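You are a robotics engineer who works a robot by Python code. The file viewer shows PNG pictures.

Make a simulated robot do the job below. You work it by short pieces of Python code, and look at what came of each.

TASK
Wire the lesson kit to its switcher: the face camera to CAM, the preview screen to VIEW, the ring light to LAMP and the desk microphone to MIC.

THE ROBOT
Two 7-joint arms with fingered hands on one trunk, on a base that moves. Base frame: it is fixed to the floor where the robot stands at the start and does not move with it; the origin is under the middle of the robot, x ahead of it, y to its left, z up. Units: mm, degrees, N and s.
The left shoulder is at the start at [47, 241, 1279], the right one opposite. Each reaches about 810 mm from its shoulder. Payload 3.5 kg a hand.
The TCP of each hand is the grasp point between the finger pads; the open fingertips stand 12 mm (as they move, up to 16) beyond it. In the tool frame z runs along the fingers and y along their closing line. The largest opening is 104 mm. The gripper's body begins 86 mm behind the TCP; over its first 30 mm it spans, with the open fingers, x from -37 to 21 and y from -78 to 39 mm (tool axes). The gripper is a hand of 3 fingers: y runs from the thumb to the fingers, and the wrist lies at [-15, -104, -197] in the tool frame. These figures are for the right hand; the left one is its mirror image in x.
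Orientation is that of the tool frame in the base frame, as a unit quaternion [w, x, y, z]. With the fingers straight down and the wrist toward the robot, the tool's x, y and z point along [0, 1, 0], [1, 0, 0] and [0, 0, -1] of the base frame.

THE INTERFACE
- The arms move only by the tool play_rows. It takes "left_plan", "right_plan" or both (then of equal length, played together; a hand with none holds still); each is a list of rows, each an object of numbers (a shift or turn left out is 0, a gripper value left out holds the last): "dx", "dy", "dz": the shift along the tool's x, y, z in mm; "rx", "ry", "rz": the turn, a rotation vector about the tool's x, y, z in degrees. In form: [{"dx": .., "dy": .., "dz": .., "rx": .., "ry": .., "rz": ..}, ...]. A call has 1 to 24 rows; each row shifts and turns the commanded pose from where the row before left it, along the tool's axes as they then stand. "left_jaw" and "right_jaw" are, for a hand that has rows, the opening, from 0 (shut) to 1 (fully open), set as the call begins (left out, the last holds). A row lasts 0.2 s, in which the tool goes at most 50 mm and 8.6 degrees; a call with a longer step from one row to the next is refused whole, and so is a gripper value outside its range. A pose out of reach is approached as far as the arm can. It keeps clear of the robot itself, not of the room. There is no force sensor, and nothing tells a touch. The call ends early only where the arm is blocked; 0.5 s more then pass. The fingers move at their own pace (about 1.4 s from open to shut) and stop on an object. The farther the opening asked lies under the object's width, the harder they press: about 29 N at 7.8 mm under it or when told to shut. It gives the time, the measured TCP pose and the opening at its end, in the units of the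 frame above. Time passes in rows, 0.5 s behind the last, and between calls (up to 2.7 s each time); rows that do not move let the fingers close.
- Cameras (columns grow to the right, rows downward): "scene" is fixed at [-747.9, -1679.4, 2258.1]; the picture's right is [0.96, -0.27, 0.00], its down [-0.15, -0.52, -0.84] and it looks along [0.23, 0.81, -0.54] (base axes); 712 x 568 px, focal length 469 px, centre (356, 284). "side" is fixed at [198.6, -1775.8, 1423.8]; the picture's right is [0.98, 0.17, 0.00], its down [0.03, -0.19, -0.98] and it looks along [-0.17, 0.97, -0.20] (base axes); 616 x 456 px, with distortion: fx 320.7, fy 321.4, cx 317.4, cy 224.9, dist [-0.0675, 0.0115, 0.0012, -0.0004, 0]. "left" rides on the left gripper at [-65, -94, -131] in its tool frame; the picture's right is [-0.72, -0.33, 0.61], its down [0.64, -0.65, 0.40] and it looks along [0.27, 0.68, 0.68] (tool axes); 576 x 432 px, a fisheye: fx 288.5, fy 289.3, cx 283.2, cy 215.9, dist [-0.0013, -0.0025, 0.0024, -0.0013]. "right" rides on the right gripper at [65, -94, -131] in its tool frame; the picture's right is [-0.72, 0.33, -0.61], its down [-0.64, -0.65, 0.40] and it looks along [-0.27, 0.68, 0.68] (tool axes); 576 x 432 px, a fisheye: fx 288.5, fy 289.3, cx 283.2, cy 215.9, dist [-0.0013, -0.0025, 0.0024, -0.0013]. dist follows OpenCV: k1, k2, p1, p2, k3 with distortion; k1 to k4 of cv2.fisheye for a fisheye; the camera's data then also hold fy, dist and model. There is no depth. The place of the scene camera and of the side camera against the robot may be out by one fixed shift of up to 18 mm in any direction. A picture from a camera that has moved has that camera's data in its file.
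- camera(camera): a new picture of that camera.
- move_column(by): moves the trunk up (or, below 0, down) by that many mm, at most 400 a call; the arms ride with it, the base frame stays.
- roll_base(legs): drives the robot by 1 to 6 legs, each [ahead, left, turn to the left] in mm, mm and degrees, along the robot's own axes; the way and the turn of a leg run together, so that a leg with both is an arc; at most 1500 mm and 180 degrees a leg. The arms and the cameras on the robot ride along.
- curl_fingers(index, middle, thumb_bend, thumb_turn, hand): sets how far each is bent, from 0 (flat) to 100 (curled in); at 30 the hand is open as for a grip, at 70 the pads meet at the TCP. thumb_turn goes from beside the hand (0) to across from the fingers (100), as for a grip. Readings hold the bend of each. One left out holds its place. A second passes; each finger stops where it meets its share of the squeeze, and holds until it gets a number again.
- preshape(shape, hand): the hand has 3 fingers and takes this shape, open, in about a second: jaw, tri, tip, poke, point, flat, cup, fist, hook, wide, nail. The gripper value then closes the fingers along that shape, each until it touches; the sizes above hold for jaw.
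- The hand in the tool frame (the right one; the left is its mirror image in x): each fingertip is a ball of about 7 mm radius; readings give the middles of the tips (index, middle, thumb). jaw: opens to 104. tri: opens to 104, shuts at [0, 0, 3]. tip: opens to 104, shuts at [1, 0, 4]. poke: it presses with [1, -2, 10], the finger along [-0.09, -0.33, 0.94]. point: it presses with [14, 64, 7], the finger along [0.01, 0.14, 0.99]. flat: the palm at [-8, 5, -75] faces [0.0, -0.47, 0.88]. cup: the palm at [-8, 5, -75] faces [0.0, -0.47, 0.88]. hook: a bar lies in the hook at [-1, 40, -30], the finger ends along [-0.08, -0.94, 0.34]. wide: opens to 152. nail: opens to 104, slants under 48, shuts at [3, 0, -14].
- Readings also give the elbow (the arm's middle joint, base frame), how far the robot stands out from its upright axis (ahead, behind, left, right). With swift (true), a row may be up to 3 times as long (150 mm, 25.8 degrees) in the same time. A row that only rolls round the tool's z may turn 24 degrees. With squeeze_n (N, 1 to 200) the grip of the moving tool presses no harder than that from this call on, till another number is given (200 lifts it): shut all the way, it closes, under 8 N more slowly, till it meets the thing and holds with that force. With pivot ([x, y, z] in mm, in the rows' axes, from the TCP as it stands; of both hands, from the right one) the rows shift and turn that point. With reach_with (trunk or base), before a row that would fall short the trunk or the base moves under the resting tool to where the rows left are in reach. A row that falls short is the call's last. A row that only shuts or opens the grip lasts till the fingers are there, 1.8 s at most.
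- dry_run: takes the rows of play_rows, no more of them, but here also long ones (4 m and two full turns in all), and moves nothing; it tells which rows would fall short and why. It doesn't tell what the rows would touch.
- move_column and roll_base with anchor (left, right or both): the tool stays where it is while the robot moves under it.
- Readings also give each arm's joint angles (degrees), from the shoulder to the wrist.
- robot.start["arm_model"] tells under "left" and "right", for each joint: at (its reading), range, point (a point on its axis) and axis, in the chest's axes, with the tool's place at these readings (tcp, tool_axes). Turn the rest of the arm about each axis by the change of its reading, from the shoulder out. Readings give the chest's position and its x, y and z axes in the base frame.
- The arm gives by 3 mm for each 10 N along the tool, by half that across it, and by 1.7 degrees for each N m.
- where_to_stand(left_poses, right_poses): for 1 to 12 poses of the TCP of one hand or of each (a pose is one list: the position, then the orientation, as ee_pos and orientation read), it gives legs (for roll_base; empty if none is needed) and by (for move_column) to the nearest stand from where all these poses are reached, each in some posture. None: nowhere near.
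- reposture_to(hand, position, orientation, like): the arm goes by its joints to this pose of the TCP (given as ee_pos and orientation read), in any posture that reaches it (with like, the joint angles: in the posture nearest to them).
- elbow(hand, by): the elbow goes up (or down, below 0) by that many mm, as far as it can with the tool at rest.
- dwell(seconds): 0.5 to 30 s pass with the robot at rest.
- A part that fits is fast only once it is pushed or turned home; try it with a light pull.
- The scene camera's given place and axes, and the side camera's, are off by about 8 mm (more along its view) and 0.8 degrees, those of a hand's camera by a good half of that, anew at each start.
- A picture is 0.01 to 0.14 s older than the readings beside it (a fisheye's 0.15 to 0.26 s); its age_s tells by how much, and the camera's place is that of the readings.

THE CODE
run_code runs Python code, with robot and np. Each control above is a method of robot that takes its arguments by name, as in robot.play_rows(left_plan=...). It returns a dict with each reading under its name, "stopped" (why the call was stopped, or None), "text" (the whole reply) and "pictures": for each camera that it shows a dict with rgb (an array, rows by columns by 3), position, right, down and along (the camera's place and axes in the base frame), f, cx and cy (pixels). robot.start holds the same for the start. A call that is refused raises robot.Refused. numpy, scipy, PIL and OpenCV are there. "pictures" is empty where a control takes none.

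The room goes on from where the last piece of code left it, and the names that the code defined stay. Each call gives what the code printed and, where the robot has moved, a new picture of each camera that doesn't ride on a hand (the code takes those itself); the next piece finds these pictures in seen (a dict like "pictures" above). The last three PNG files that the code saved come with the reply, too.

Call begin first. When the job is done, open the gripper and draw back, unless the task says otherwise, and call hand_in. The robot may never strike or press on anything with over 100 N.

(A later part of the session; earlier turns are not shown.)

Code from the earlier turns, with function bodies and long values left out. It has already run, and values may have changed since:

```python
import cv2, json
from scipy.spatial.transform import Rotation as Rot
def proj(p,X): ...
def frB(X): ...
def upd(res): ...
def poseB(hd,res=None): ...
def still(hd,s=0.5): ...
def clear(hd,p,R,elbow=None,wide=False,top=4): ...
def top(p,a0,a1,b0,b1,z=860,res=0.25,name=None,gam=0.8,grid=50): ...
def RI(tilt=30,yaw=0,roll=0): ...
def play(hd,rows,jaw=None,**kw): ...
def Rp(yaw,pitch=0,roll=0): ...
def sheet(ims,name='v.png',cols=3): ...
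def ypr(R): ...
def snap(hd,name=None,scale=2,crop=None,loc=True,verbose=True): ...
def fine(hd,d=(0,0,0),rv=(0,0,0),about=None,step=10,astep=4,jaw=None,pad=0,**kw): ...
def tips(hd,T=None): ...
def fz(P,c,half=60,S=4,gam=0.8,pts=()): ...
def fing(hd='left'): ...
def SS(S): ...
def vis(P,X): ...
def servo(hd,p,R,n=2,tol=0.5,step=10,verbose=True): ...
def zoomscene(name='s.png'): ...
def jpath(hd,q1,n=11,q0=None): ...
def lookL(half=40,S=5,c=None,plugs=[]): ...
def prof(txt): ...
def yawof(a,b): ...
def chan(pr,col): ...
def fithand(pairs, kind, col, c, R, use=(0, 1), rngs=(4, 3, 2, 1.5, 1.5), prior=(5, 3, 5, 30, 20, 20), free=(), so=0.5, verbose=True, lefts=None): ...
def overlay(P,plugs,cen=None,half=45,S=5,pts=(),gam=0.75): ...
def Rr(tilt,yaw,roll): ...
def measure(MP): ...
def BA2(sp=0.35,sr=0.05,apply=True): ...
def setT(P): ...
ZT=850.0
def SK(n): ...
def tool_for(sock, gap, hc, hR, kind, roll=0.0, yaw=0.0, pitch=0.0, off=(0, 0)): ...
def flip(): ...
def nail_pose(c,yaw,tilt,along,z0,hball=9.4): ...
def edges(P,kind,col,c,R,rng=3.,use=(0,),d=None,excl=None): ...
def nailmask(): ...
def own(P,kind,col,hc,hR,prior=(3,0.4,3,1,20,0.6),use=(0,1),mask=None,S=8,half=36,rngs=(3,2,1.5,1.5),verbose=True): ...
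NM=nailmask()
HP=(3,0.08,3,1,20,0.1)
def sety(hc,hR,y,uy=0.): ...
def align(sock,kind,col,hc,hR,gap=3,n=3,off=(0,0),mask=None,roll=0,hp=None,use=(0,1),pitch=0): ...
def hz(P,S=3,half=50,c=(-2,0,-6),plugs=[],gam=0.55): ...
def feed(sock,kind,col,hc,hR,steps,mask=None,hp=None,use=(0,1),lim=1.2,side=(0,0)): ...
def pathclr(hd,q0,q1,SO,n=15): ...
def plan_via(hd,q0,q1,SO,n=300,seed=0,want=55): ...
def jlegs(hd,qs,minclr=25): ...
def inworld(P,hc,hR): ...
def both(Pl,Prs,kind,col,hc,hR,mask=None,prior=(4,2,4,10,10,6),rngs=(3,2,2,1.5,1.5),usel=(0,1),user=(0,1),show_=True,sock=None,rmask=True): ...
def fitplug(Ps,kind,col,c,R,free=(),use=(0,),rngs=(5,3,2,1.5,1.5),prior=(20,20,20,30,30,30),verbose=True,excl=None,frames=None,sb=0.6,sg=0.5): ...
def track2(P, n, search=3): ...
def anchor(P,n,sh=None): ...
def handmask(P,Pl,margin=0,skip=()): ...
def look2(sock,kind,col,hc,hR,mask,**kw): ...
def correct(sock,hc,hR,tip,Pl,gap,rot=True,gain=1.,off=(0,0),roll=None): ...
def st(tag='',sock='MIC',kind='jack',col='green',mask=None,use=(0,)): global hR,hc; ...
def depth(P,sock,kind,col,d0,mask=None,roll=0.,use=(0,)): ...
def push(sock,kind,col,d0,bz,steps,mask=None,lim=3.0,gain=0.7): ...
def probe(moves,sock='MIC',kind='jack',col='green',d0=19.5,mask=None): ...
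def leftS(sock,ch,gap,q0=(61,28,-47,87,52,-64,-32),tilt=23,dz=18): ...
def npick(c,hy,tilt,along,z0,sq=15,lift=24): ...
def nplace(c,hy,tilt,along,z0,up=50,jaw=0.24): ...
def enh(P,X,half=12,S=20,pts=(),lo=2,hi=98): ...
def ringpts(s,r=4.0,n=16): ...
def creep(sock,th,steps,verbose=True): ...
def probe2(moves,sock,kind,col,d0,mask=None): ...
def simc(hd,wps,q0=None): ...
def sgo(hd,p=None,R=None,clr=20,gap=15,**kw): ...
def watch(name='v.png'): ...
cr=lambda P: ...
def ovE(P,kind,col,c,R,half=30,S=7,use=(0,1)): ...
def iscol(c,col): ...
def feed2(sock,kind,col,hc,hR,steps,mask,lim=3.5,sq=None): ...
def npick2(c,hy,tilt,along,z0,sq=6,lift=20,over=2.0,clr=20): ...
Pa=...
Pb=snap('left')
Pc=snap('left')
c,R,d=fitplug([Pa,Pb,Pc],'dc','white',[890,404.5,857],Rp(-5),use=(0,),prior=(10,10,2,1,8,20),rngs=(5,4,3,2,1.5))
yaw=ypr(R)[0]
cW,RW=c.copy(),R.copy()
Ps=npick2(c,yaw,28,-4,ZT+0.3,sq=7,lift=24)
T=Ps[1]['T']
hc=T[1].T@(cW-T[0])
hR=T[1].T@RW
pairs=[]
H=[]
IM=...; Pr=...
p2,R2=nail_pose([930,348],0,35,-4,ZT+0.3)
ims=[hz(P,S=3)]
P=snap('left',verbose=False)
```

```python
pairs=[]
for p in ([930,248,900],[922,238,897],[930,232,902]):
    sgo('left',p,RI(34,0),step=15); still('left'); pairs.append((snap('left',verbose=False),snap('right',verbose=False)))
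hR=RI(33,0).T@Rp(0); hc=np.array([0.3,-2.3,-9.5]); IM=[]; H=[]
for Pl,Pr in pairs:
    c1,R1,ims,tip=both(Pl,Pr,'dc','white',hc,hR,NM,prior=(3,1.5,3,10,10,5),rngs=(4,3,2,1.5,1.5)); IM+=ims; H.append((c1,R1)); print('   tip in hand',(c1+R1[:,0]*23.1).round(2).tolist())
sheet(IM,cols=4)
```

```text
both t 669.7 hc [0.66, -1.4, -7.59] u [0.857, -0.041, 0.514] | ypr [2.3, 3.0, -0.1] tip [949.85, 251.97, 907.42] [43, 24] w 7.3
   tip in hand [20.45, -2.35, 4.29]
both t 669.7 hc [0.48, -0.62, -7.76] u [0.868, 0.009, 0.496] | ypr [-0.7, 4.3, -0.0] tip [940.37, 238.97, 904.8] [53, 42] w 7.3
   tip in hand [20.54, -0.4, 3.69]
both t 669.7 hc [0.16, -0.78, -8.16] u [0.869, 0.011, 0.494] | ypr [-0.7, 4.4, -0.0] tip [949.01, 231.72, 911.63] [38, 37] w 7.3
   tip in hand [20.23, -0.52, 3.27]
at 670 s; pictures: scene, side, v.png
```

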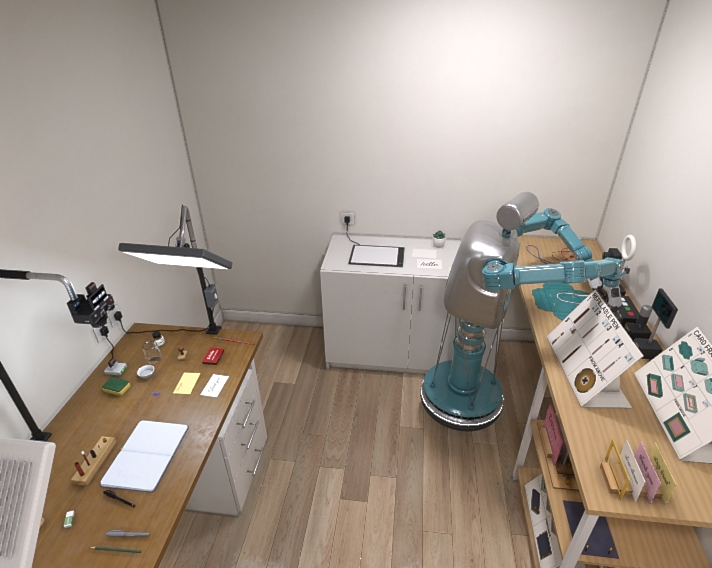

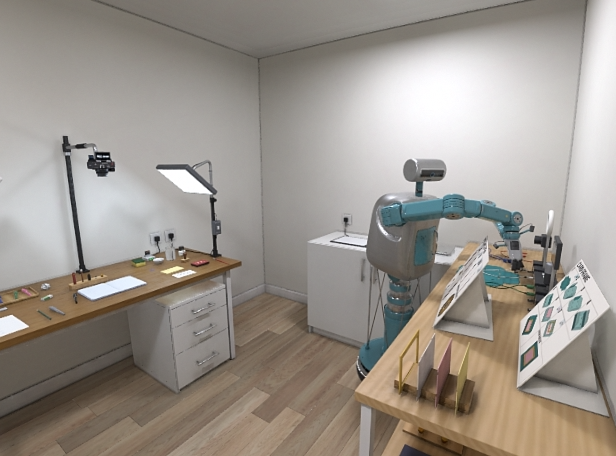

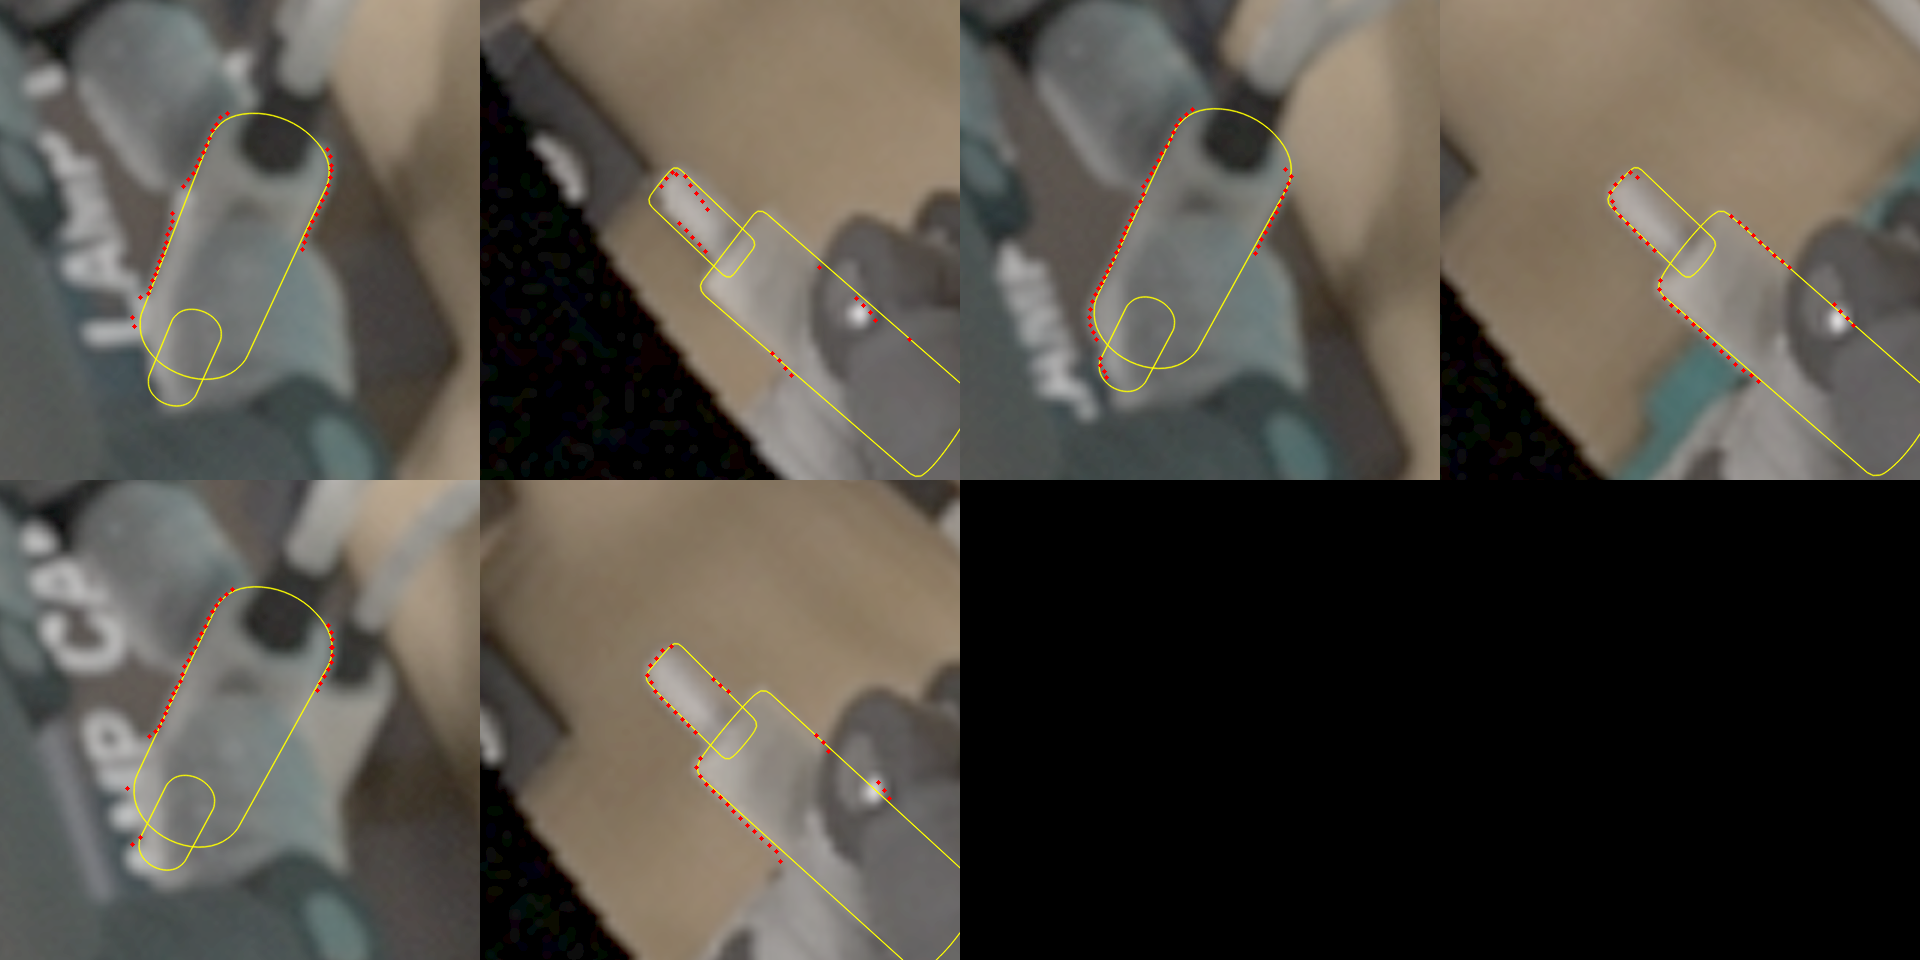

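```python
hc=(H[1][0]+H[2][0])/2; hR=H[1][1]; th=hc+23.1*hR[:,0]; print(th)
pt_,Rt_=tool_for('POWER',9,hc,hR,'dc',pitch=1.0); print(pt_,clear('left',pt_+[18,0,0],Rt_))
sgo('left',[925,300,895],Rt_,step=15); sgo('left',pt_+[-8,0,0],Rt_,step=12,clr=10)
E,P=creep('POWER',th,[2,2,2,2]); e=E[:,1:].mean(0); print(e)
E,P=creep('POWER',th,[(2,-e[0],-e[1]),1.2,1.2,1.2]); e=E[:,1:].mean(0); print(e); fing()
c1,R1,im=own(P,'dc','white',hc,hR,HP,mask=NM)
sheet([im,enh(P,SK('POWER'),half=18,S=16,pts=ringpts('POWER',3.6,24))])
```

```text
[20.4 -0.5  3.5]
[948.5 307.8 872.4] [('lampbox', (9, 11)), ('table', (27, 11)), ('camhead', (29, 3)), ('cambox', (33, 9))]
2 [-17.09, 0.47, -0.78] 1
2 [-15.12, -0.39, -0.02] 1
2 [-14.02, 0.97, -0.19] 1
2 [-11.25, 0.47, -0.44] 1
[ 0.4 -0.4]
(2, np.float64(-0.37827016614869535), np.float64(0.35561539566612055)) [-9.39, -0.66, -0.4] 1
1.2 [-8.4, -0.3, -0.77] 1
1.2 [-6.13, -0.11, -0.56] 1
1.2 [-5.61, 0.59, -0.72] 1
[-0.1 -0.6]
nail [74.0, 97.0, 50.0, 100.0] [[-3.4, 9.8, -13.0], [8.8, -3.2, -53.7], [-2.6, -12.1, -15.3]] 6.7
own 519 hc [0.26, -0.7, -6.61] u [0.876, 0.009, 0.482] | world ypr [0.0, 2.0, 0.4] tip [971.85, 309.02, 878.28] n 48
at 676 s; pictures: scene, side, v.png
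```

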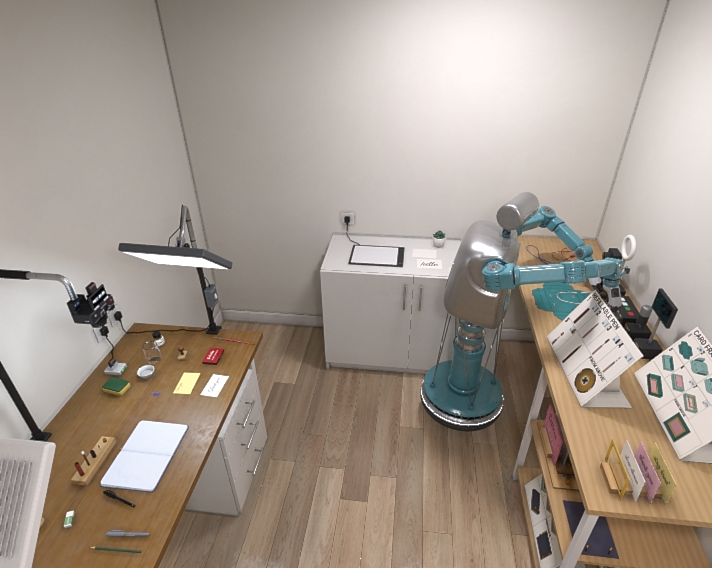

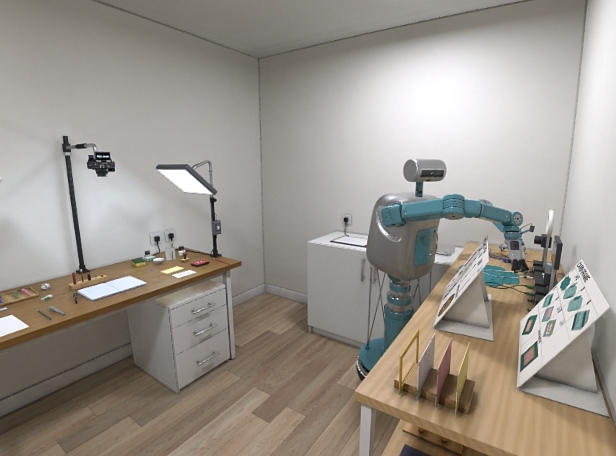

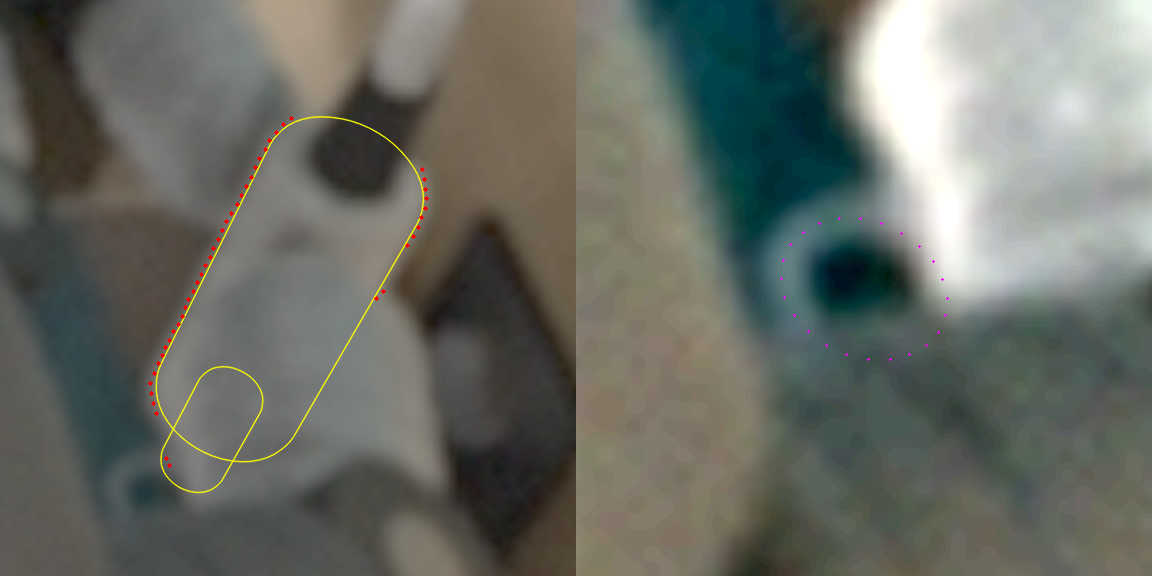

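```python
hc,hR=c1,R1
fine('left',[3,-0.3,1.9],step=3,pad=0)
hc,hR,ims,P=feed('POWER','dc','white',hc,hR,[1.5,1.5,1.5,1.5,1.5],mask=NM,lim=3.0)
sheet(ims,cols=5); fing()
```

```text
cmd 1.5 lag -0.13 slip -0.05 tip-sock [0.64, 0.1, 0.7] ypr [0.1, 2.8, 0.4] hc [0.32, -0.7, -6.6] uz 0.47 w 6.7 1
cmd 3.0 lag 0.39 slip 0.11 tip-sock [1.41, 0.29, 0.75] ypr [0.0, 5.0, 0.3] hc [-0.03, -0.7, -6.31] uz 0.435 w 6.7 2
cmd 4.5 lag -0.08 slip 0.71 tip-sock [2.7, 0.54, -1.94] ypr [0.1, -6.3, 0.4] hc [-0.22, -0.7, -7.19] uz 0.604 w 6.2 1
cmd 6.0 lag 1.09 slip -1.21 tip-sock [5.1, 0.99, -1.94] ypr [0.0, -2.5, 0.4] hc [1.12, -0.71, -5.66] uz 0.548 w 6.8 2
cmd 7.5 lag -0.86 slip 4.5 tip-sock [2.81, 0.86, 1.28] ypr [0.1, 4.1, 0.4] hc [-3.81, -0.7, -8.55] uz 0.449 w 5.7 1
resistance
nail [75.0, 97.0, 50.0, 100.0] [[-3.6, 8.2, -15.4], [8.8, -4.0, -53.7], [-2.9, -10.3, -16.0]] 5.7
at 680 s; pictures: scene, side, v.png
```

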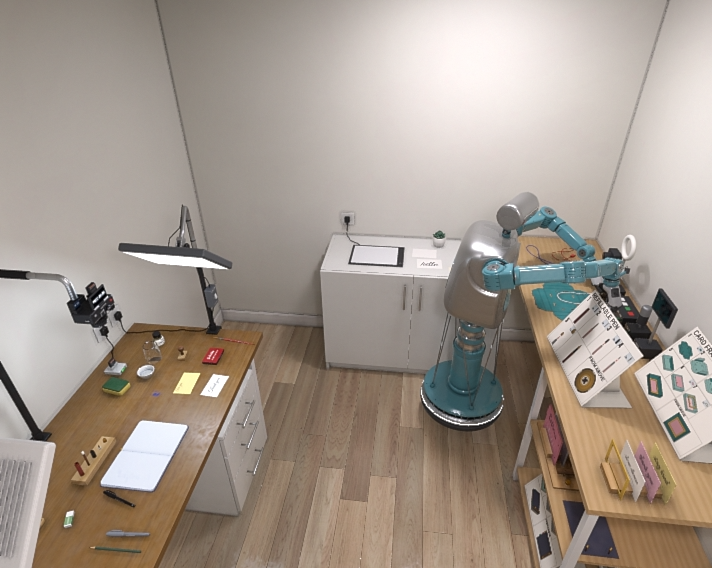

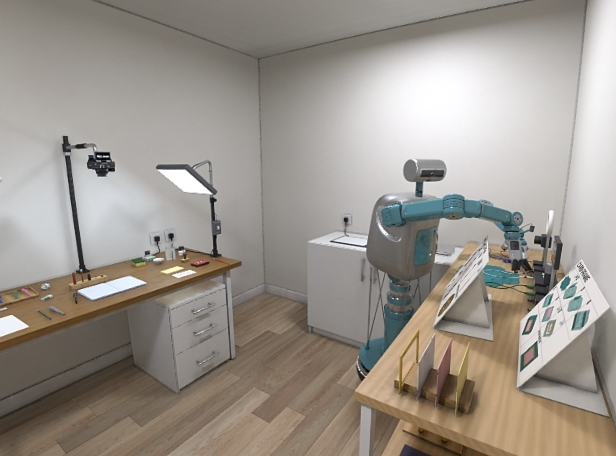

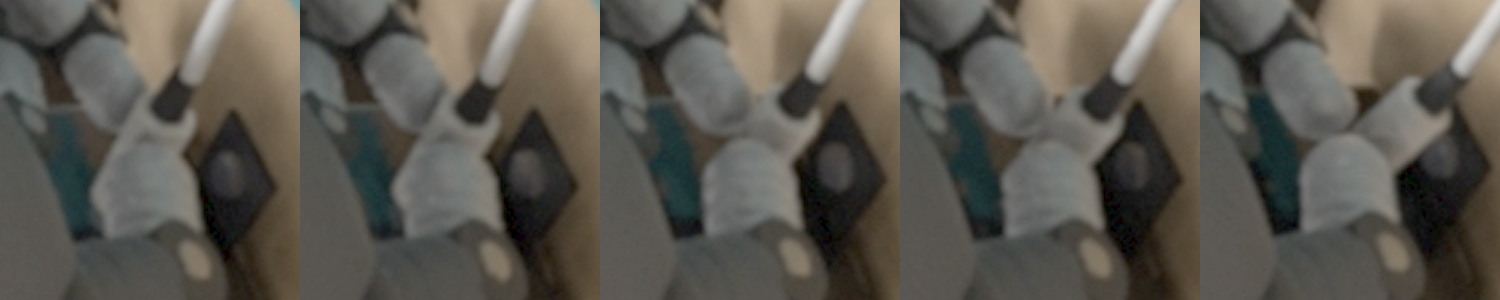

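```python
P=snap('left','l.png'); fing(); sheet([hz(P,S=6,half=60)])
```

```text
loc 526 ['wVIEW', 'wMIC'] d [0.1, 0.04, -0.17, 0.02, -0.0, 0.01] res 0.01
nail [75.0, 97.0, 50.0, 100.0] [[-3.6, 8.2, -15.4], [8.8, -4.0, -53.7], [-2.9, -10.3, -16.0]] 5.7
at 680 s; pictures: l.png, v.png
```

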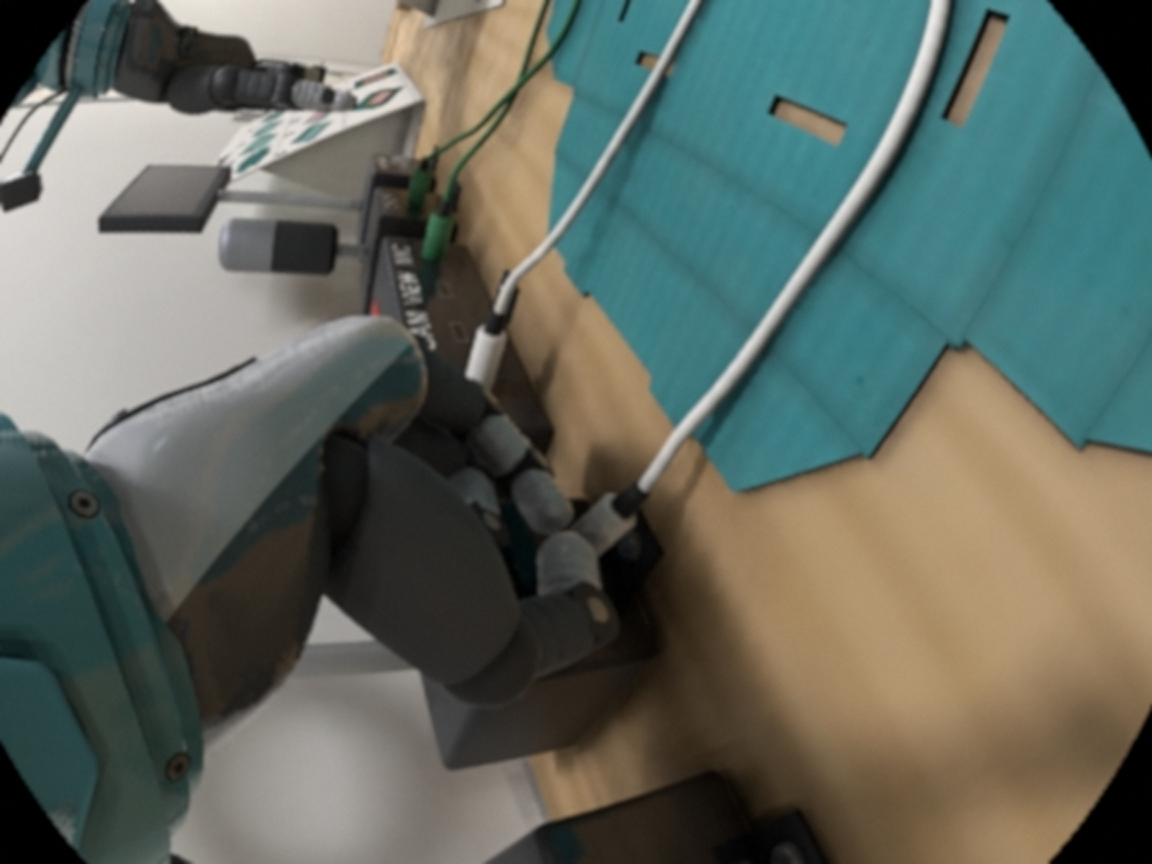

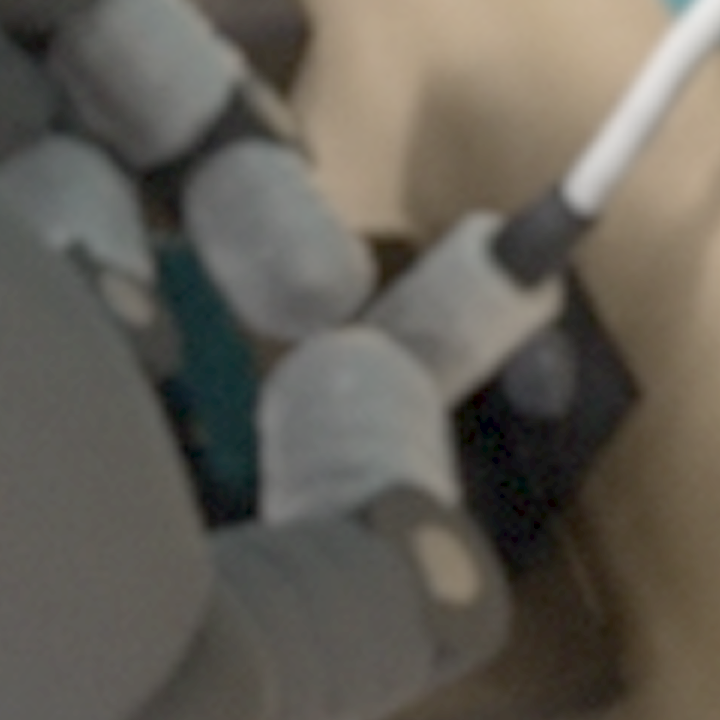

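```python
play('left',[{}],jaw=0.22); fine('left',[-15,0,25],step=10); sgo('left',[895,350,905],RI(30,20),step=25); still('left',1); Pa=snap('left','l.png'); sheet([fz(Pa,[955,310,865],half=60,S=6)])
```

```text
loc 527 ['wOUT', 'wCAM', 'wVIEW', 'wMIC', 'wMOUT', 'OUT', 'CAM'] d [0.77, -0.0, 0.34, 0.01, -0.05, -0.0] res 0.05
at 684 s; pictures: scene, side, l.png, v.png
```

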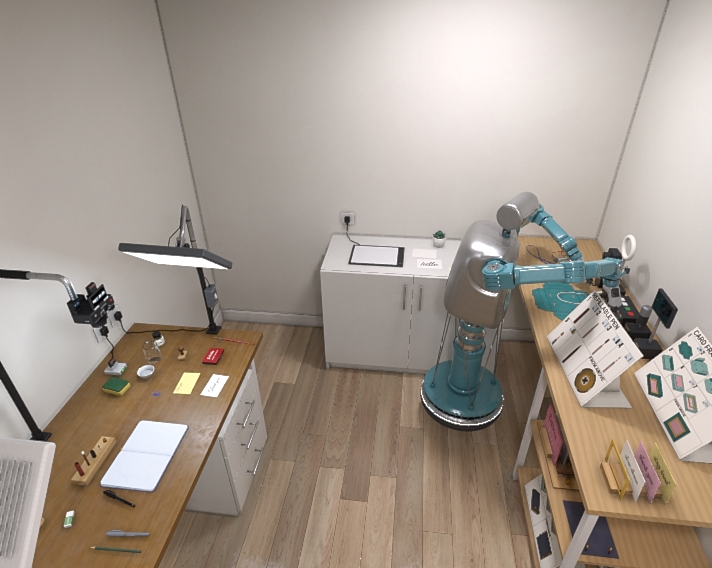

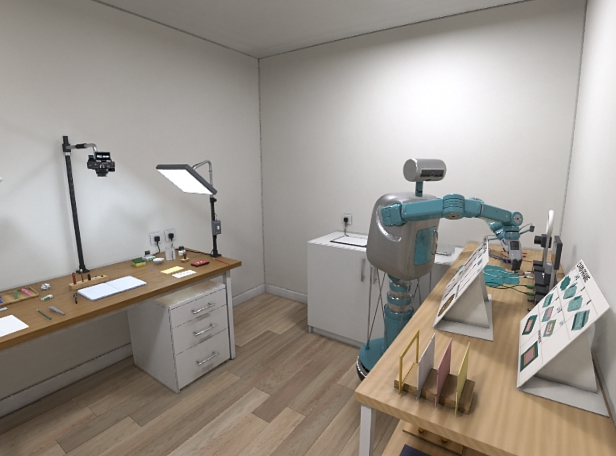

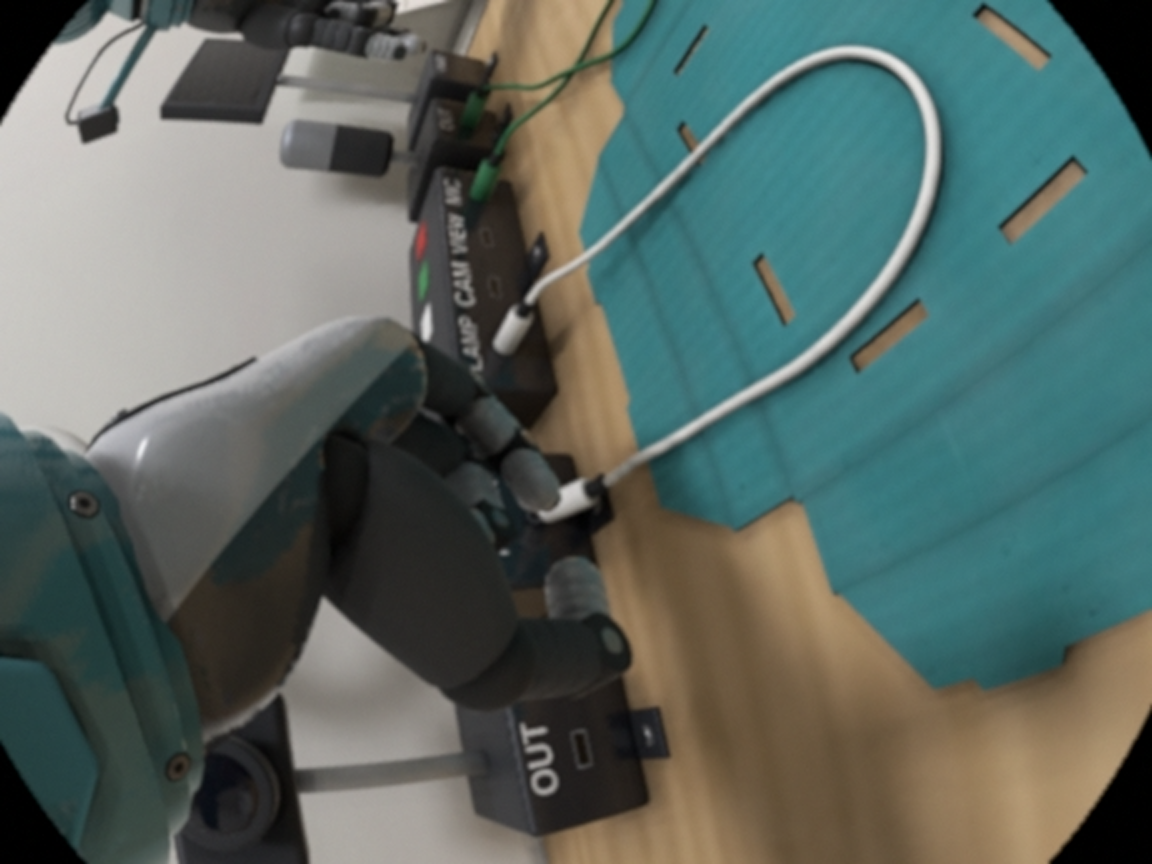

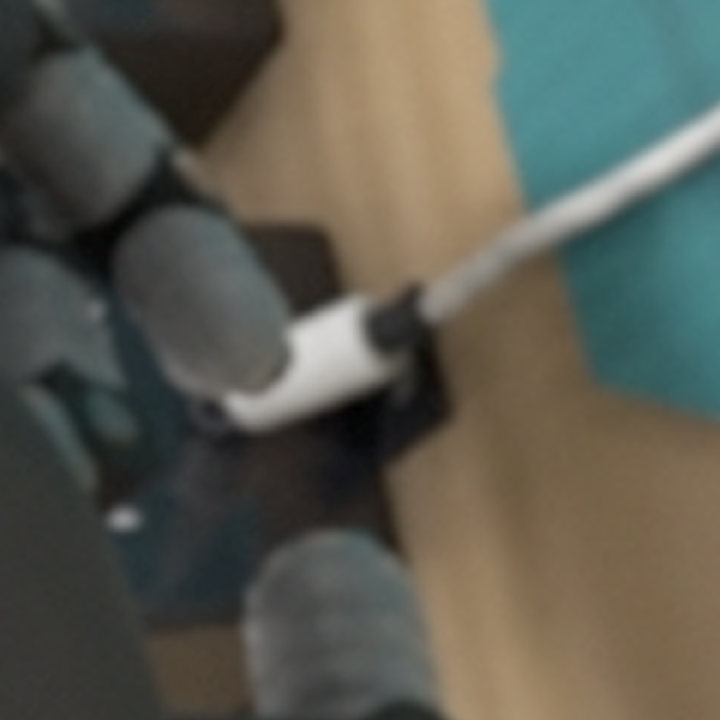

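```python
sgo('left',[900,365,935],RI(20,60),step=25); still('left'); Pb=snap('left')
upd(robot.preshape(shape='tip',hand='left')); play('left',[{}],jaw=0.24)
sgo('left',[915,330,915],RI(28,0),step=25); still('left'); Pc=snap('left')
R0=Rp(0,18); c0=SK('POWER')+R0[:,0]*(3.5-23.1)
c,R,d=fitplug([Pa,Pb,Pc],'dc','white',c0,R0,use=(0,),prior=(4,3,4,1,12,12),rngs=(5,4,3,2,1.5)); print('tip',c+R[:,0]*23.1-SK('POWER'))
sheet([ovE(P,'dc','white',c,R,half=30,S=7,use=(0,)) for P in (Pa,Pb,Pc)])
```

```text
loc 528 ['wPOWER', 'wLAMP', 'wCAM', 'CAM', 'VIEW', 'btn0', 'btn1', 'btn2'] d [-0.2, 0.39, 0.33, -0.01, -0.01, -0.0] res 0.06
 loc 529 ['wMIC'] d [0.24, -0.01, 0.1, -0.01, -0.01, 0.03] res 0.03
dc white c [955.79, 309.94, 872.77] ypr [-4.6, 19.5, 1.5] n [42, 55, 43] med px 0.1 sd [0.26, 0.07, 0.13, 0.04, 1.01, 0.41] {} bias [0.3, 0.4, 0.3]
tip [ 0.7 -0.2  0.7]
at 692 s; pictures: scene, side, v.png
```

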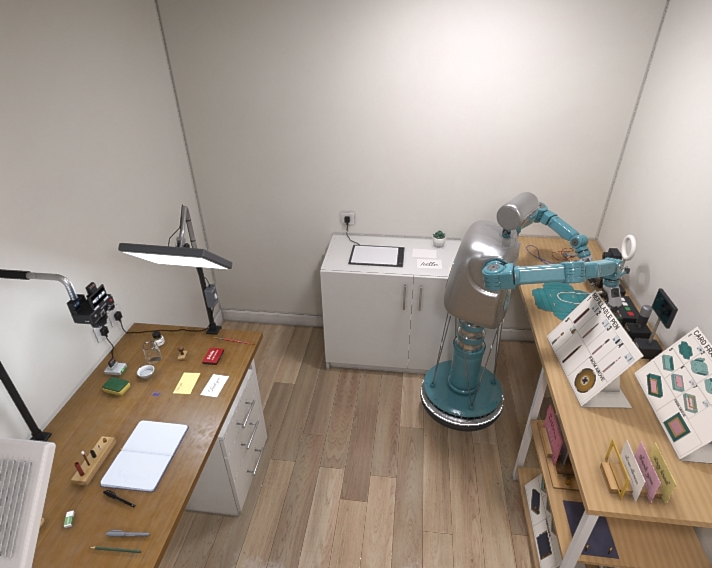

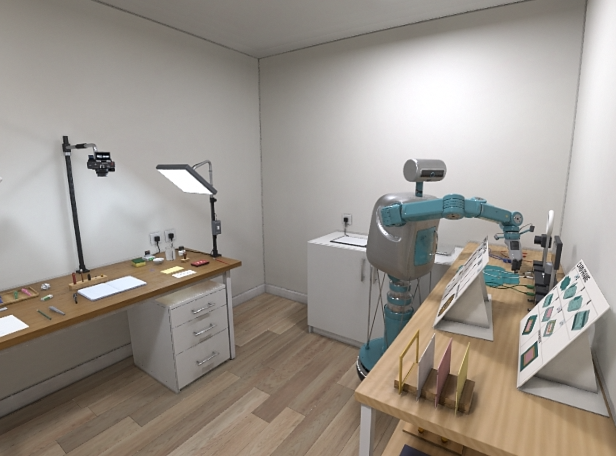

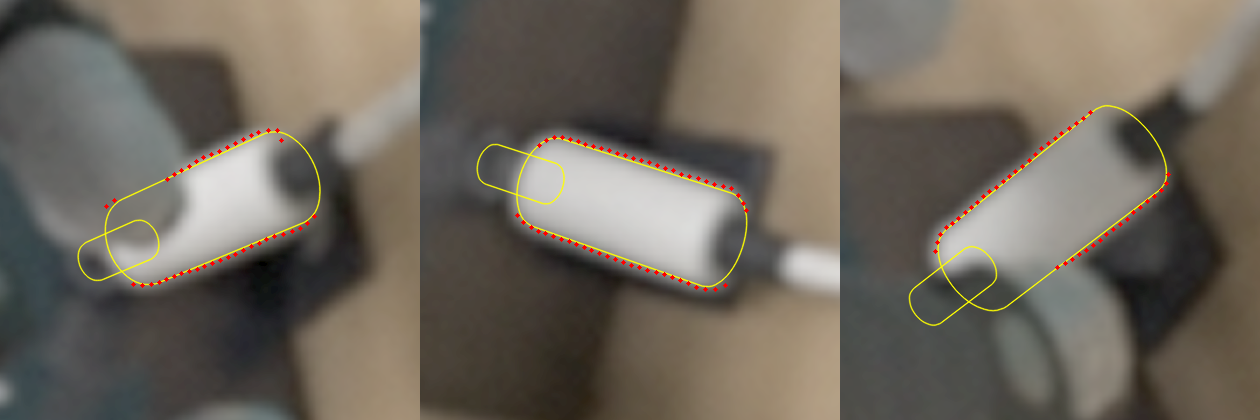

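```python
cW,RW=c.copy(),R.copy(); yaw=ypr(R)[0]; R_=RI(44,yaw); g=cW-4.5*RW[:,0]+[0,0,-0.5]; pt=g-R_@np.array([0,-1.2,3.6]); print(pt)
print(simc('left',[(pt+[-15,0,25],R_),(pt,R_)]), clear('left',pt,R_))
sgo('left',pt+[-15,0,25],R_,step=15,clr=12); servo('left',pt+[-5,0,8],R_,n=1); P=servo('left',pt,R_,n=2,tol=0.6,step=5); print(tips('left',P['T']))
sheet([overlay(P,[('dc',cW,RW)],half=45,S=6,gam=0.55)])
```

```text
[949.  309.3 873.4]
(0.017708790331228845, (28, 'lampbox', 11), np.float64(205.47319122894928), array([  91.4,   65.9, -106.4,  105.9,   64.7,  -13.9,  -40.9])) [('table', (25, 11)), ('lampbox', (28, 11)), ('cambox', (47, 9)), ('sw', (55, 10))]
  servo err [11.24, 1.35, -16.49] [0.21, -0.27, 0.1] 1
  servo err [-1.59, -0.21, -1.01] [0.14, 0.25, 0.14] 0
  servo err [3.41, -0.21, -9.01] [0.14, 0.25, 0.14] 0
  servo err [0.84, 0.52, 0.19] [-0.28, 0.13, -0.33] 0
  servo err [-0.82, 0.21, -0.75] [0.07, -0.01, -0.07] 0
[[950.8 289.6 871.4]
 [923.4 314.9 914.2]
 [953.5 330.1 871.7]]
at 696 s; pictures: scene, side, v.png
```

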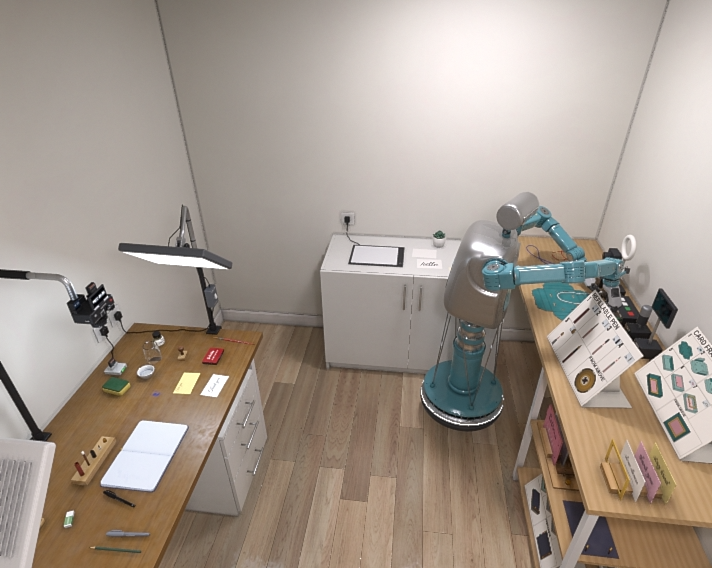

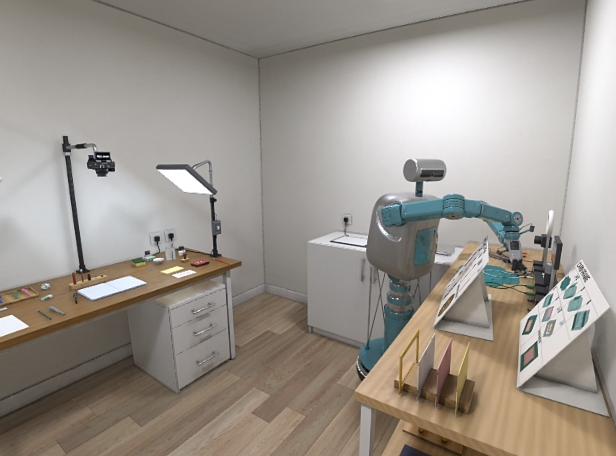

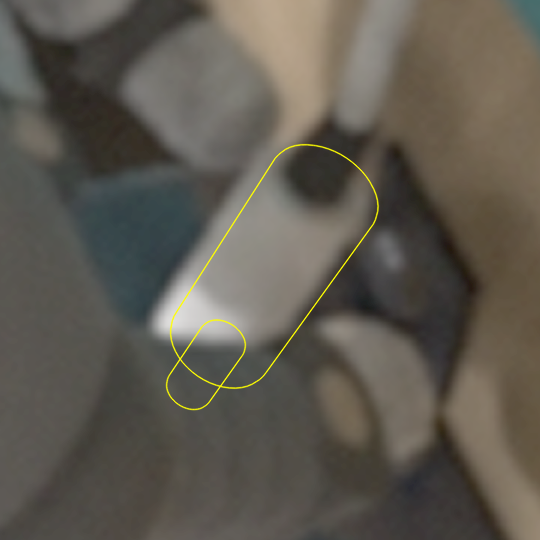

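```python
play('left',[{}],jaw=0.,squeeze_n=8); still('left'); fing(); P=snap('left'); T=P['T']
hc=T[1].T@(cW-T[0]); hR=T[1].T@RW; print(hc)
hc,hR,im1=own(P,'dc','white',hc,hR,prior=(3,0.5,3,1,10,2),mask=None,use=(0,),rngs=(4,3,2,1.5))
cw,Rw=inworld(P,hc,hR); print(cw,cW)
piv=SK('POWER')+[0.5,0,0]+(poseB('left')[0]-T[0])
rv=np.degrees(Rot.from_matrix(Rp(0,1)@Rp(ypr(RW)[0],ypr(RW)[1]).T).as_rotvec()); print(rv)
sheet([im1])
```

```text
tip [69.0, 99.0, 65.0, 100.0] [[-2.0, 8.2, 4.2], [9.1, -4.3, -55.3], [0.7, -13.5, 3.3]] 7.7
[ 3.6 -1.2  4.9]
own 535 hc [4.73, -1.32, 5.84] u [0.928, 0.01, 0.372] | world ypr [-5.1, 22.1, 1.6] tip [978.56, 308.03, 881.55] n 28
[957.2 309.9 872.9] [955.8 309.9 872.8]
[ 0.7 18.5  4.6]
at 698 s; pictures: scene, side, v.png
```

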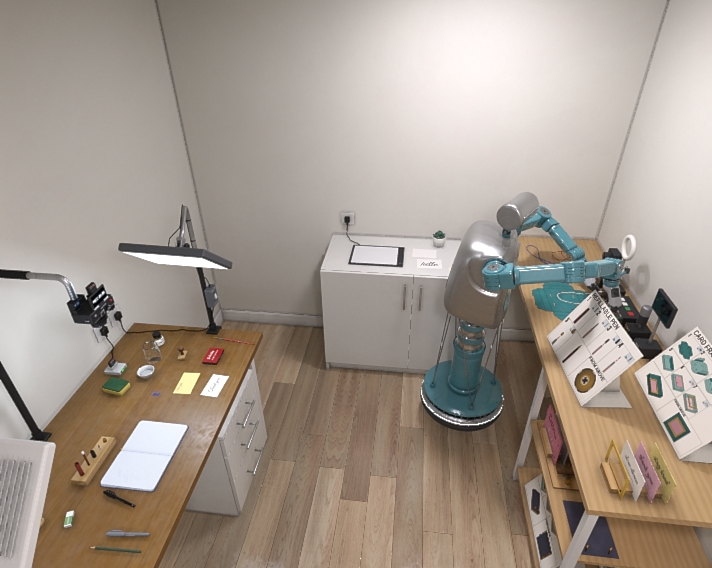

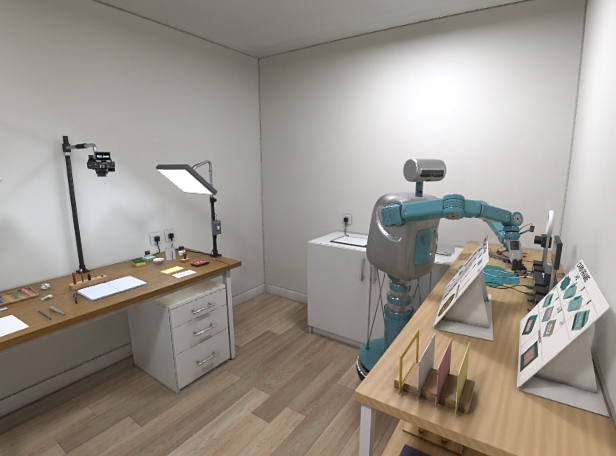

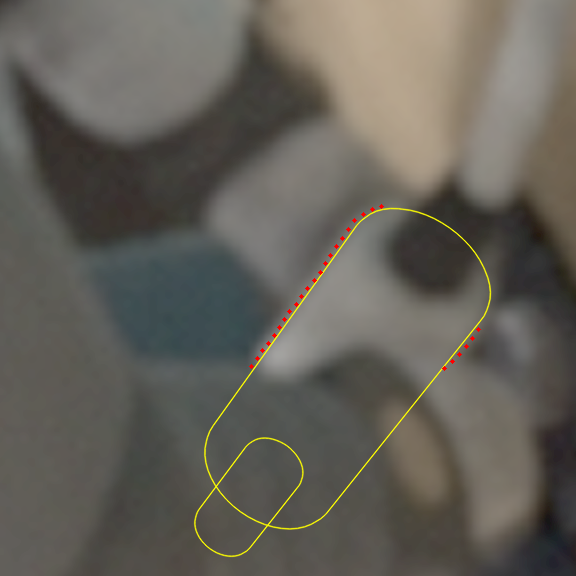

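```python
res=fine('left',[0.8,0,0],[0.7,19.5,4.6],about=piv,step=3,astep=2.5,pad=1); P=snap('left'); T=P['T']; fing()
hc,hR,im1=own(P,'dc','white',hc,hR,prior=(3,0.3,3,1,10,1),mask=None,use=(0,),rngs=(4,3,2,1.5)); print(T[0],clear('left',T[0]+[10,0,0],T[1],top=3))
R_=T[1]; fine('left',[0,0,0],squeeze_n=16)
d0,ims=probe2([(1.5,0,0)]*3,'POWER','dc','white',2.0)
sheet([cv2.resize(im1,(300,300))]+ims,cols=4)
```

```text
loc 536 ['wMIC'] d [-0.59, 0.08, -0.52, 0.05, 0.01, -0.05] res 0.08
tip [67.0, 100.0, 65.0, 100.0] [[-1.3, 8.1, 4.5], [8.6, -3.2, -58.0], [0.7, -13.5, 3.3]] 6.0
own 536 hc [4.81, -1.34, 5.7] u [0.949, 0.012, 0.316] | world ypr [-0.7, 6.0, 1.4] tip [978.41, 308.37, 880.14] n 30
[948.7 307.3 880.9] [('lampbox', (14, 11)), ('camhead', (22, 3)), ('table', (36, 11))]
(1.5, 0, 0) depth 6.94 tcp [951.1, 307.1, 882.3] rot [0.0, -0.0, -0.0] f [[-2.1, -1.6, 2.4], [4.9, -7.2, 1.3]] 2
(1.5, 0, 0) depth 7.73 tcp [952.0, 307.2, 882.6] rot [0.0, -0.0, 0.0] f [[-2.1, -1.6, 2.4], [4.4, -6.8, 1.9]] 2
(1.5, 0, 0) depth 6.47 tcp [953.5, 306.8, 881.7] rot [-0.0, 0.0, -0.0] f [[-3.0, -1.9, 1.8], [5.9, -7.1, 2.2]] 2
at 703 s; pictures: scene, side, v.png
```

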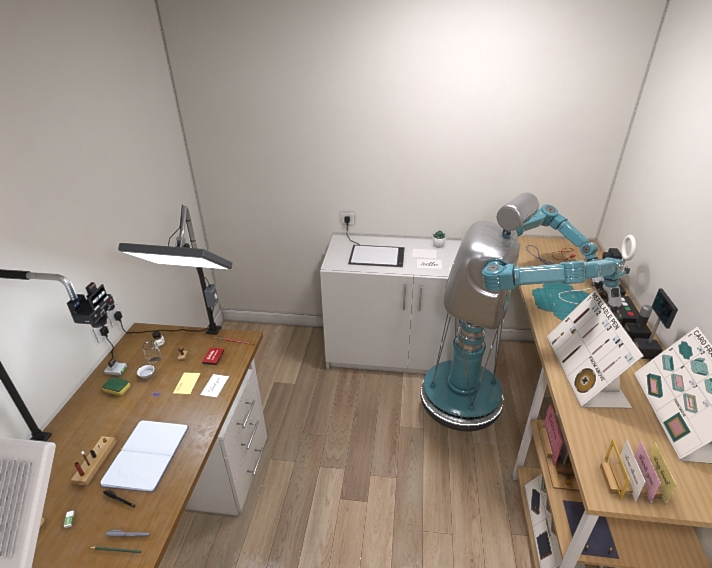

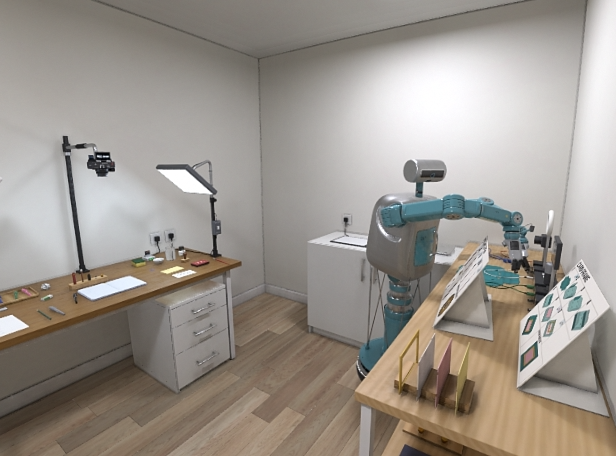

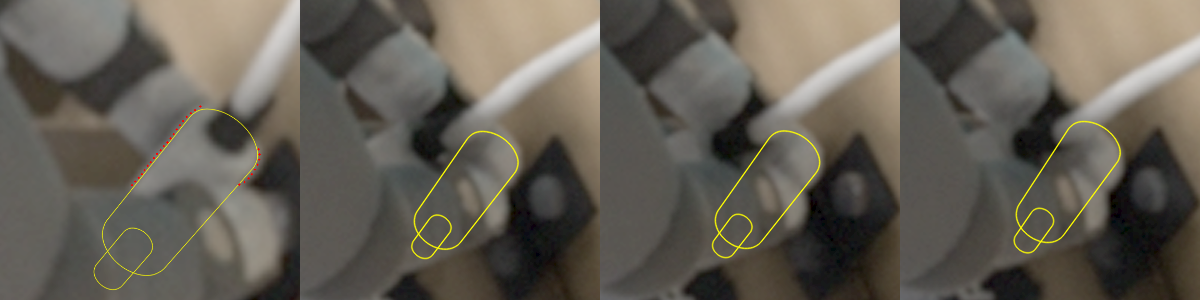

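```python
P=snap('left','l.png'); Pr=snap('right'); fing(); sheet([hz(P,S=7,half=50)])
```

```text
loc 541 ['wVIEW', 'wMIC'] d [-0.39, -0.05, 0.22, -0.02, 0.01, -0.04] res 0.04
 loc 542 ['btn1', 'btn2', 'btn3'] d [0.43, 0.11, 0.21, 0.01, -0.03, -0.01] res 0.09
tip [72.0, 100.0, 70.0, 100.0] [[-3.0, -1.9, 1.8], [8.8, -2.9, -58.8], [5.9, -7.1, 2.2]] 0.4
at 703 s; pictures: l.png, v.png
```

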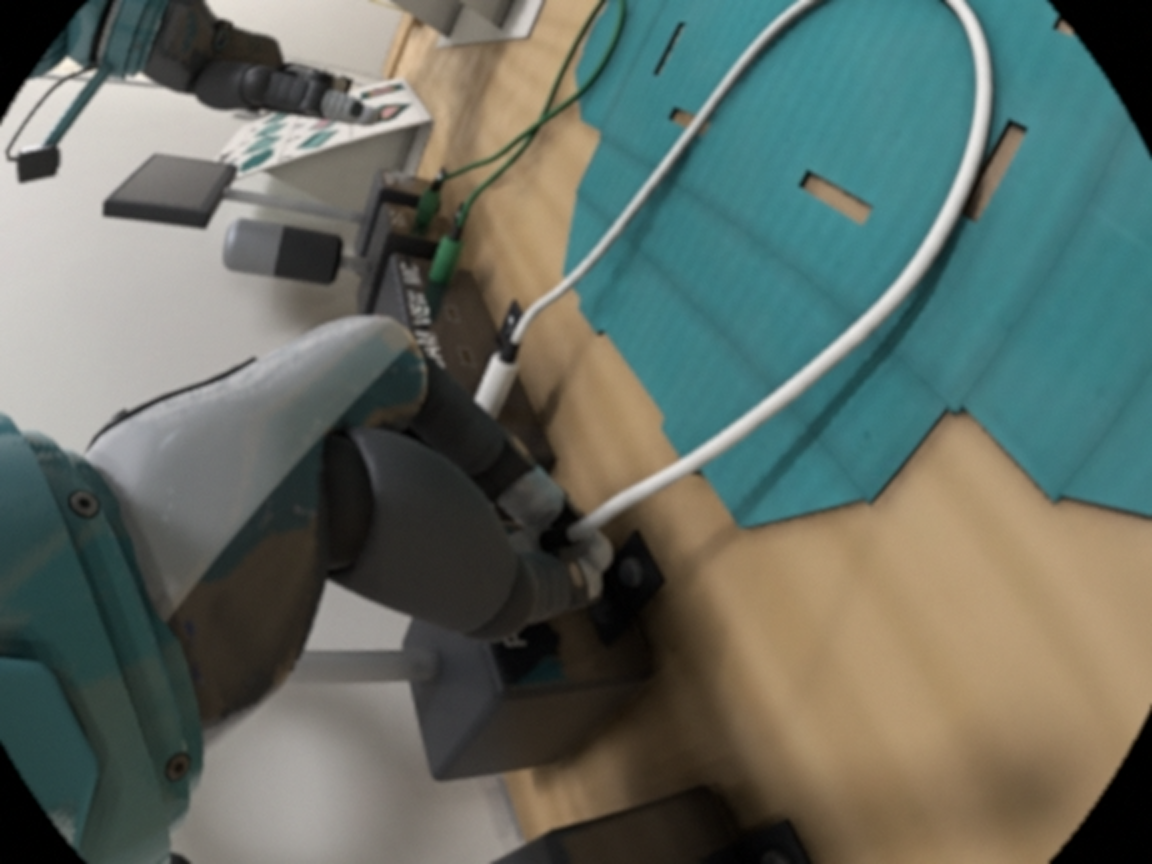

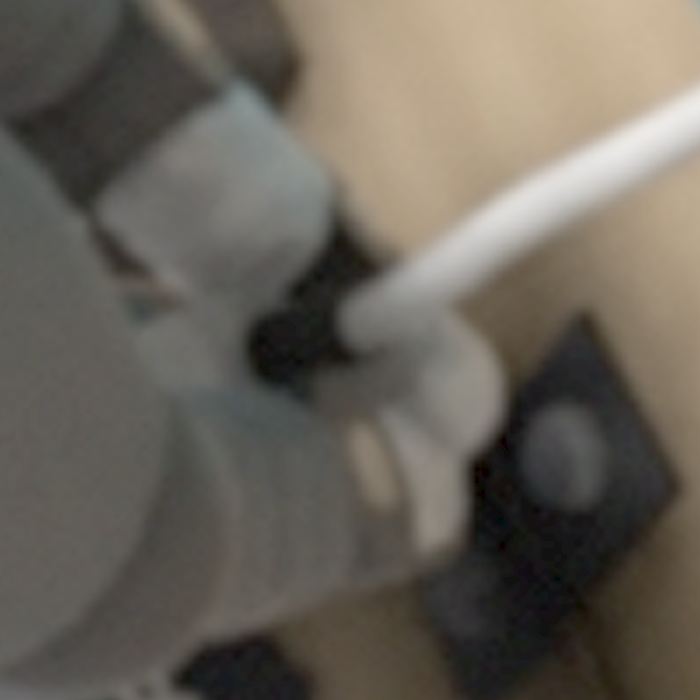

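```python
fine('left',[-22,0,0],step=6,squeeze_n=5); P1=snap('left',verbose=False)
R_=RI(24,0); pt=np.array([900,385,ZT+10.5])-R_@np.array([0,-1.2,3.6])
sgo('left',pt+[0,0,16],R_,step=12); P2=snap('left',verbose=False); servo('left',pt,R_,n=1,step=6); P3=snap('left',verbose=False)
play('left',[{}],jaw=0.24); still('left'); P4=snap('left',verbose=False); fine('left',[-12,5,30],step=10)
upd(robot.preshape(shape='nail',hand='left')); play('left',[{}],jaw=0.22)
sgo('left',[865,430,900],RI(20,50),step=25); still('left'); Pb=snap('left')
sheet([hz(P,S=3) for P in (P1,P2,P3,P4)]+[top(Pb,830,970,320,460,z=856,res=0.35)],cols=5)
```

```text
servo err [-0.21, -0.98, -16.63] [-0.16, -0.45, 0.05] 3
  servo err [0.65, 0.06, 0.36] [-0.32, -0.01, -0.04] 3
 loc 549 ['wPOWER', 'wLAMP', 'wCAM', 'POWER', 'CAM'] d [-0.24, 0.41, 0.31, -0.04, -0.0, -0.01] res 0.08
at 717 s; pictures: scene, side, v.png
```

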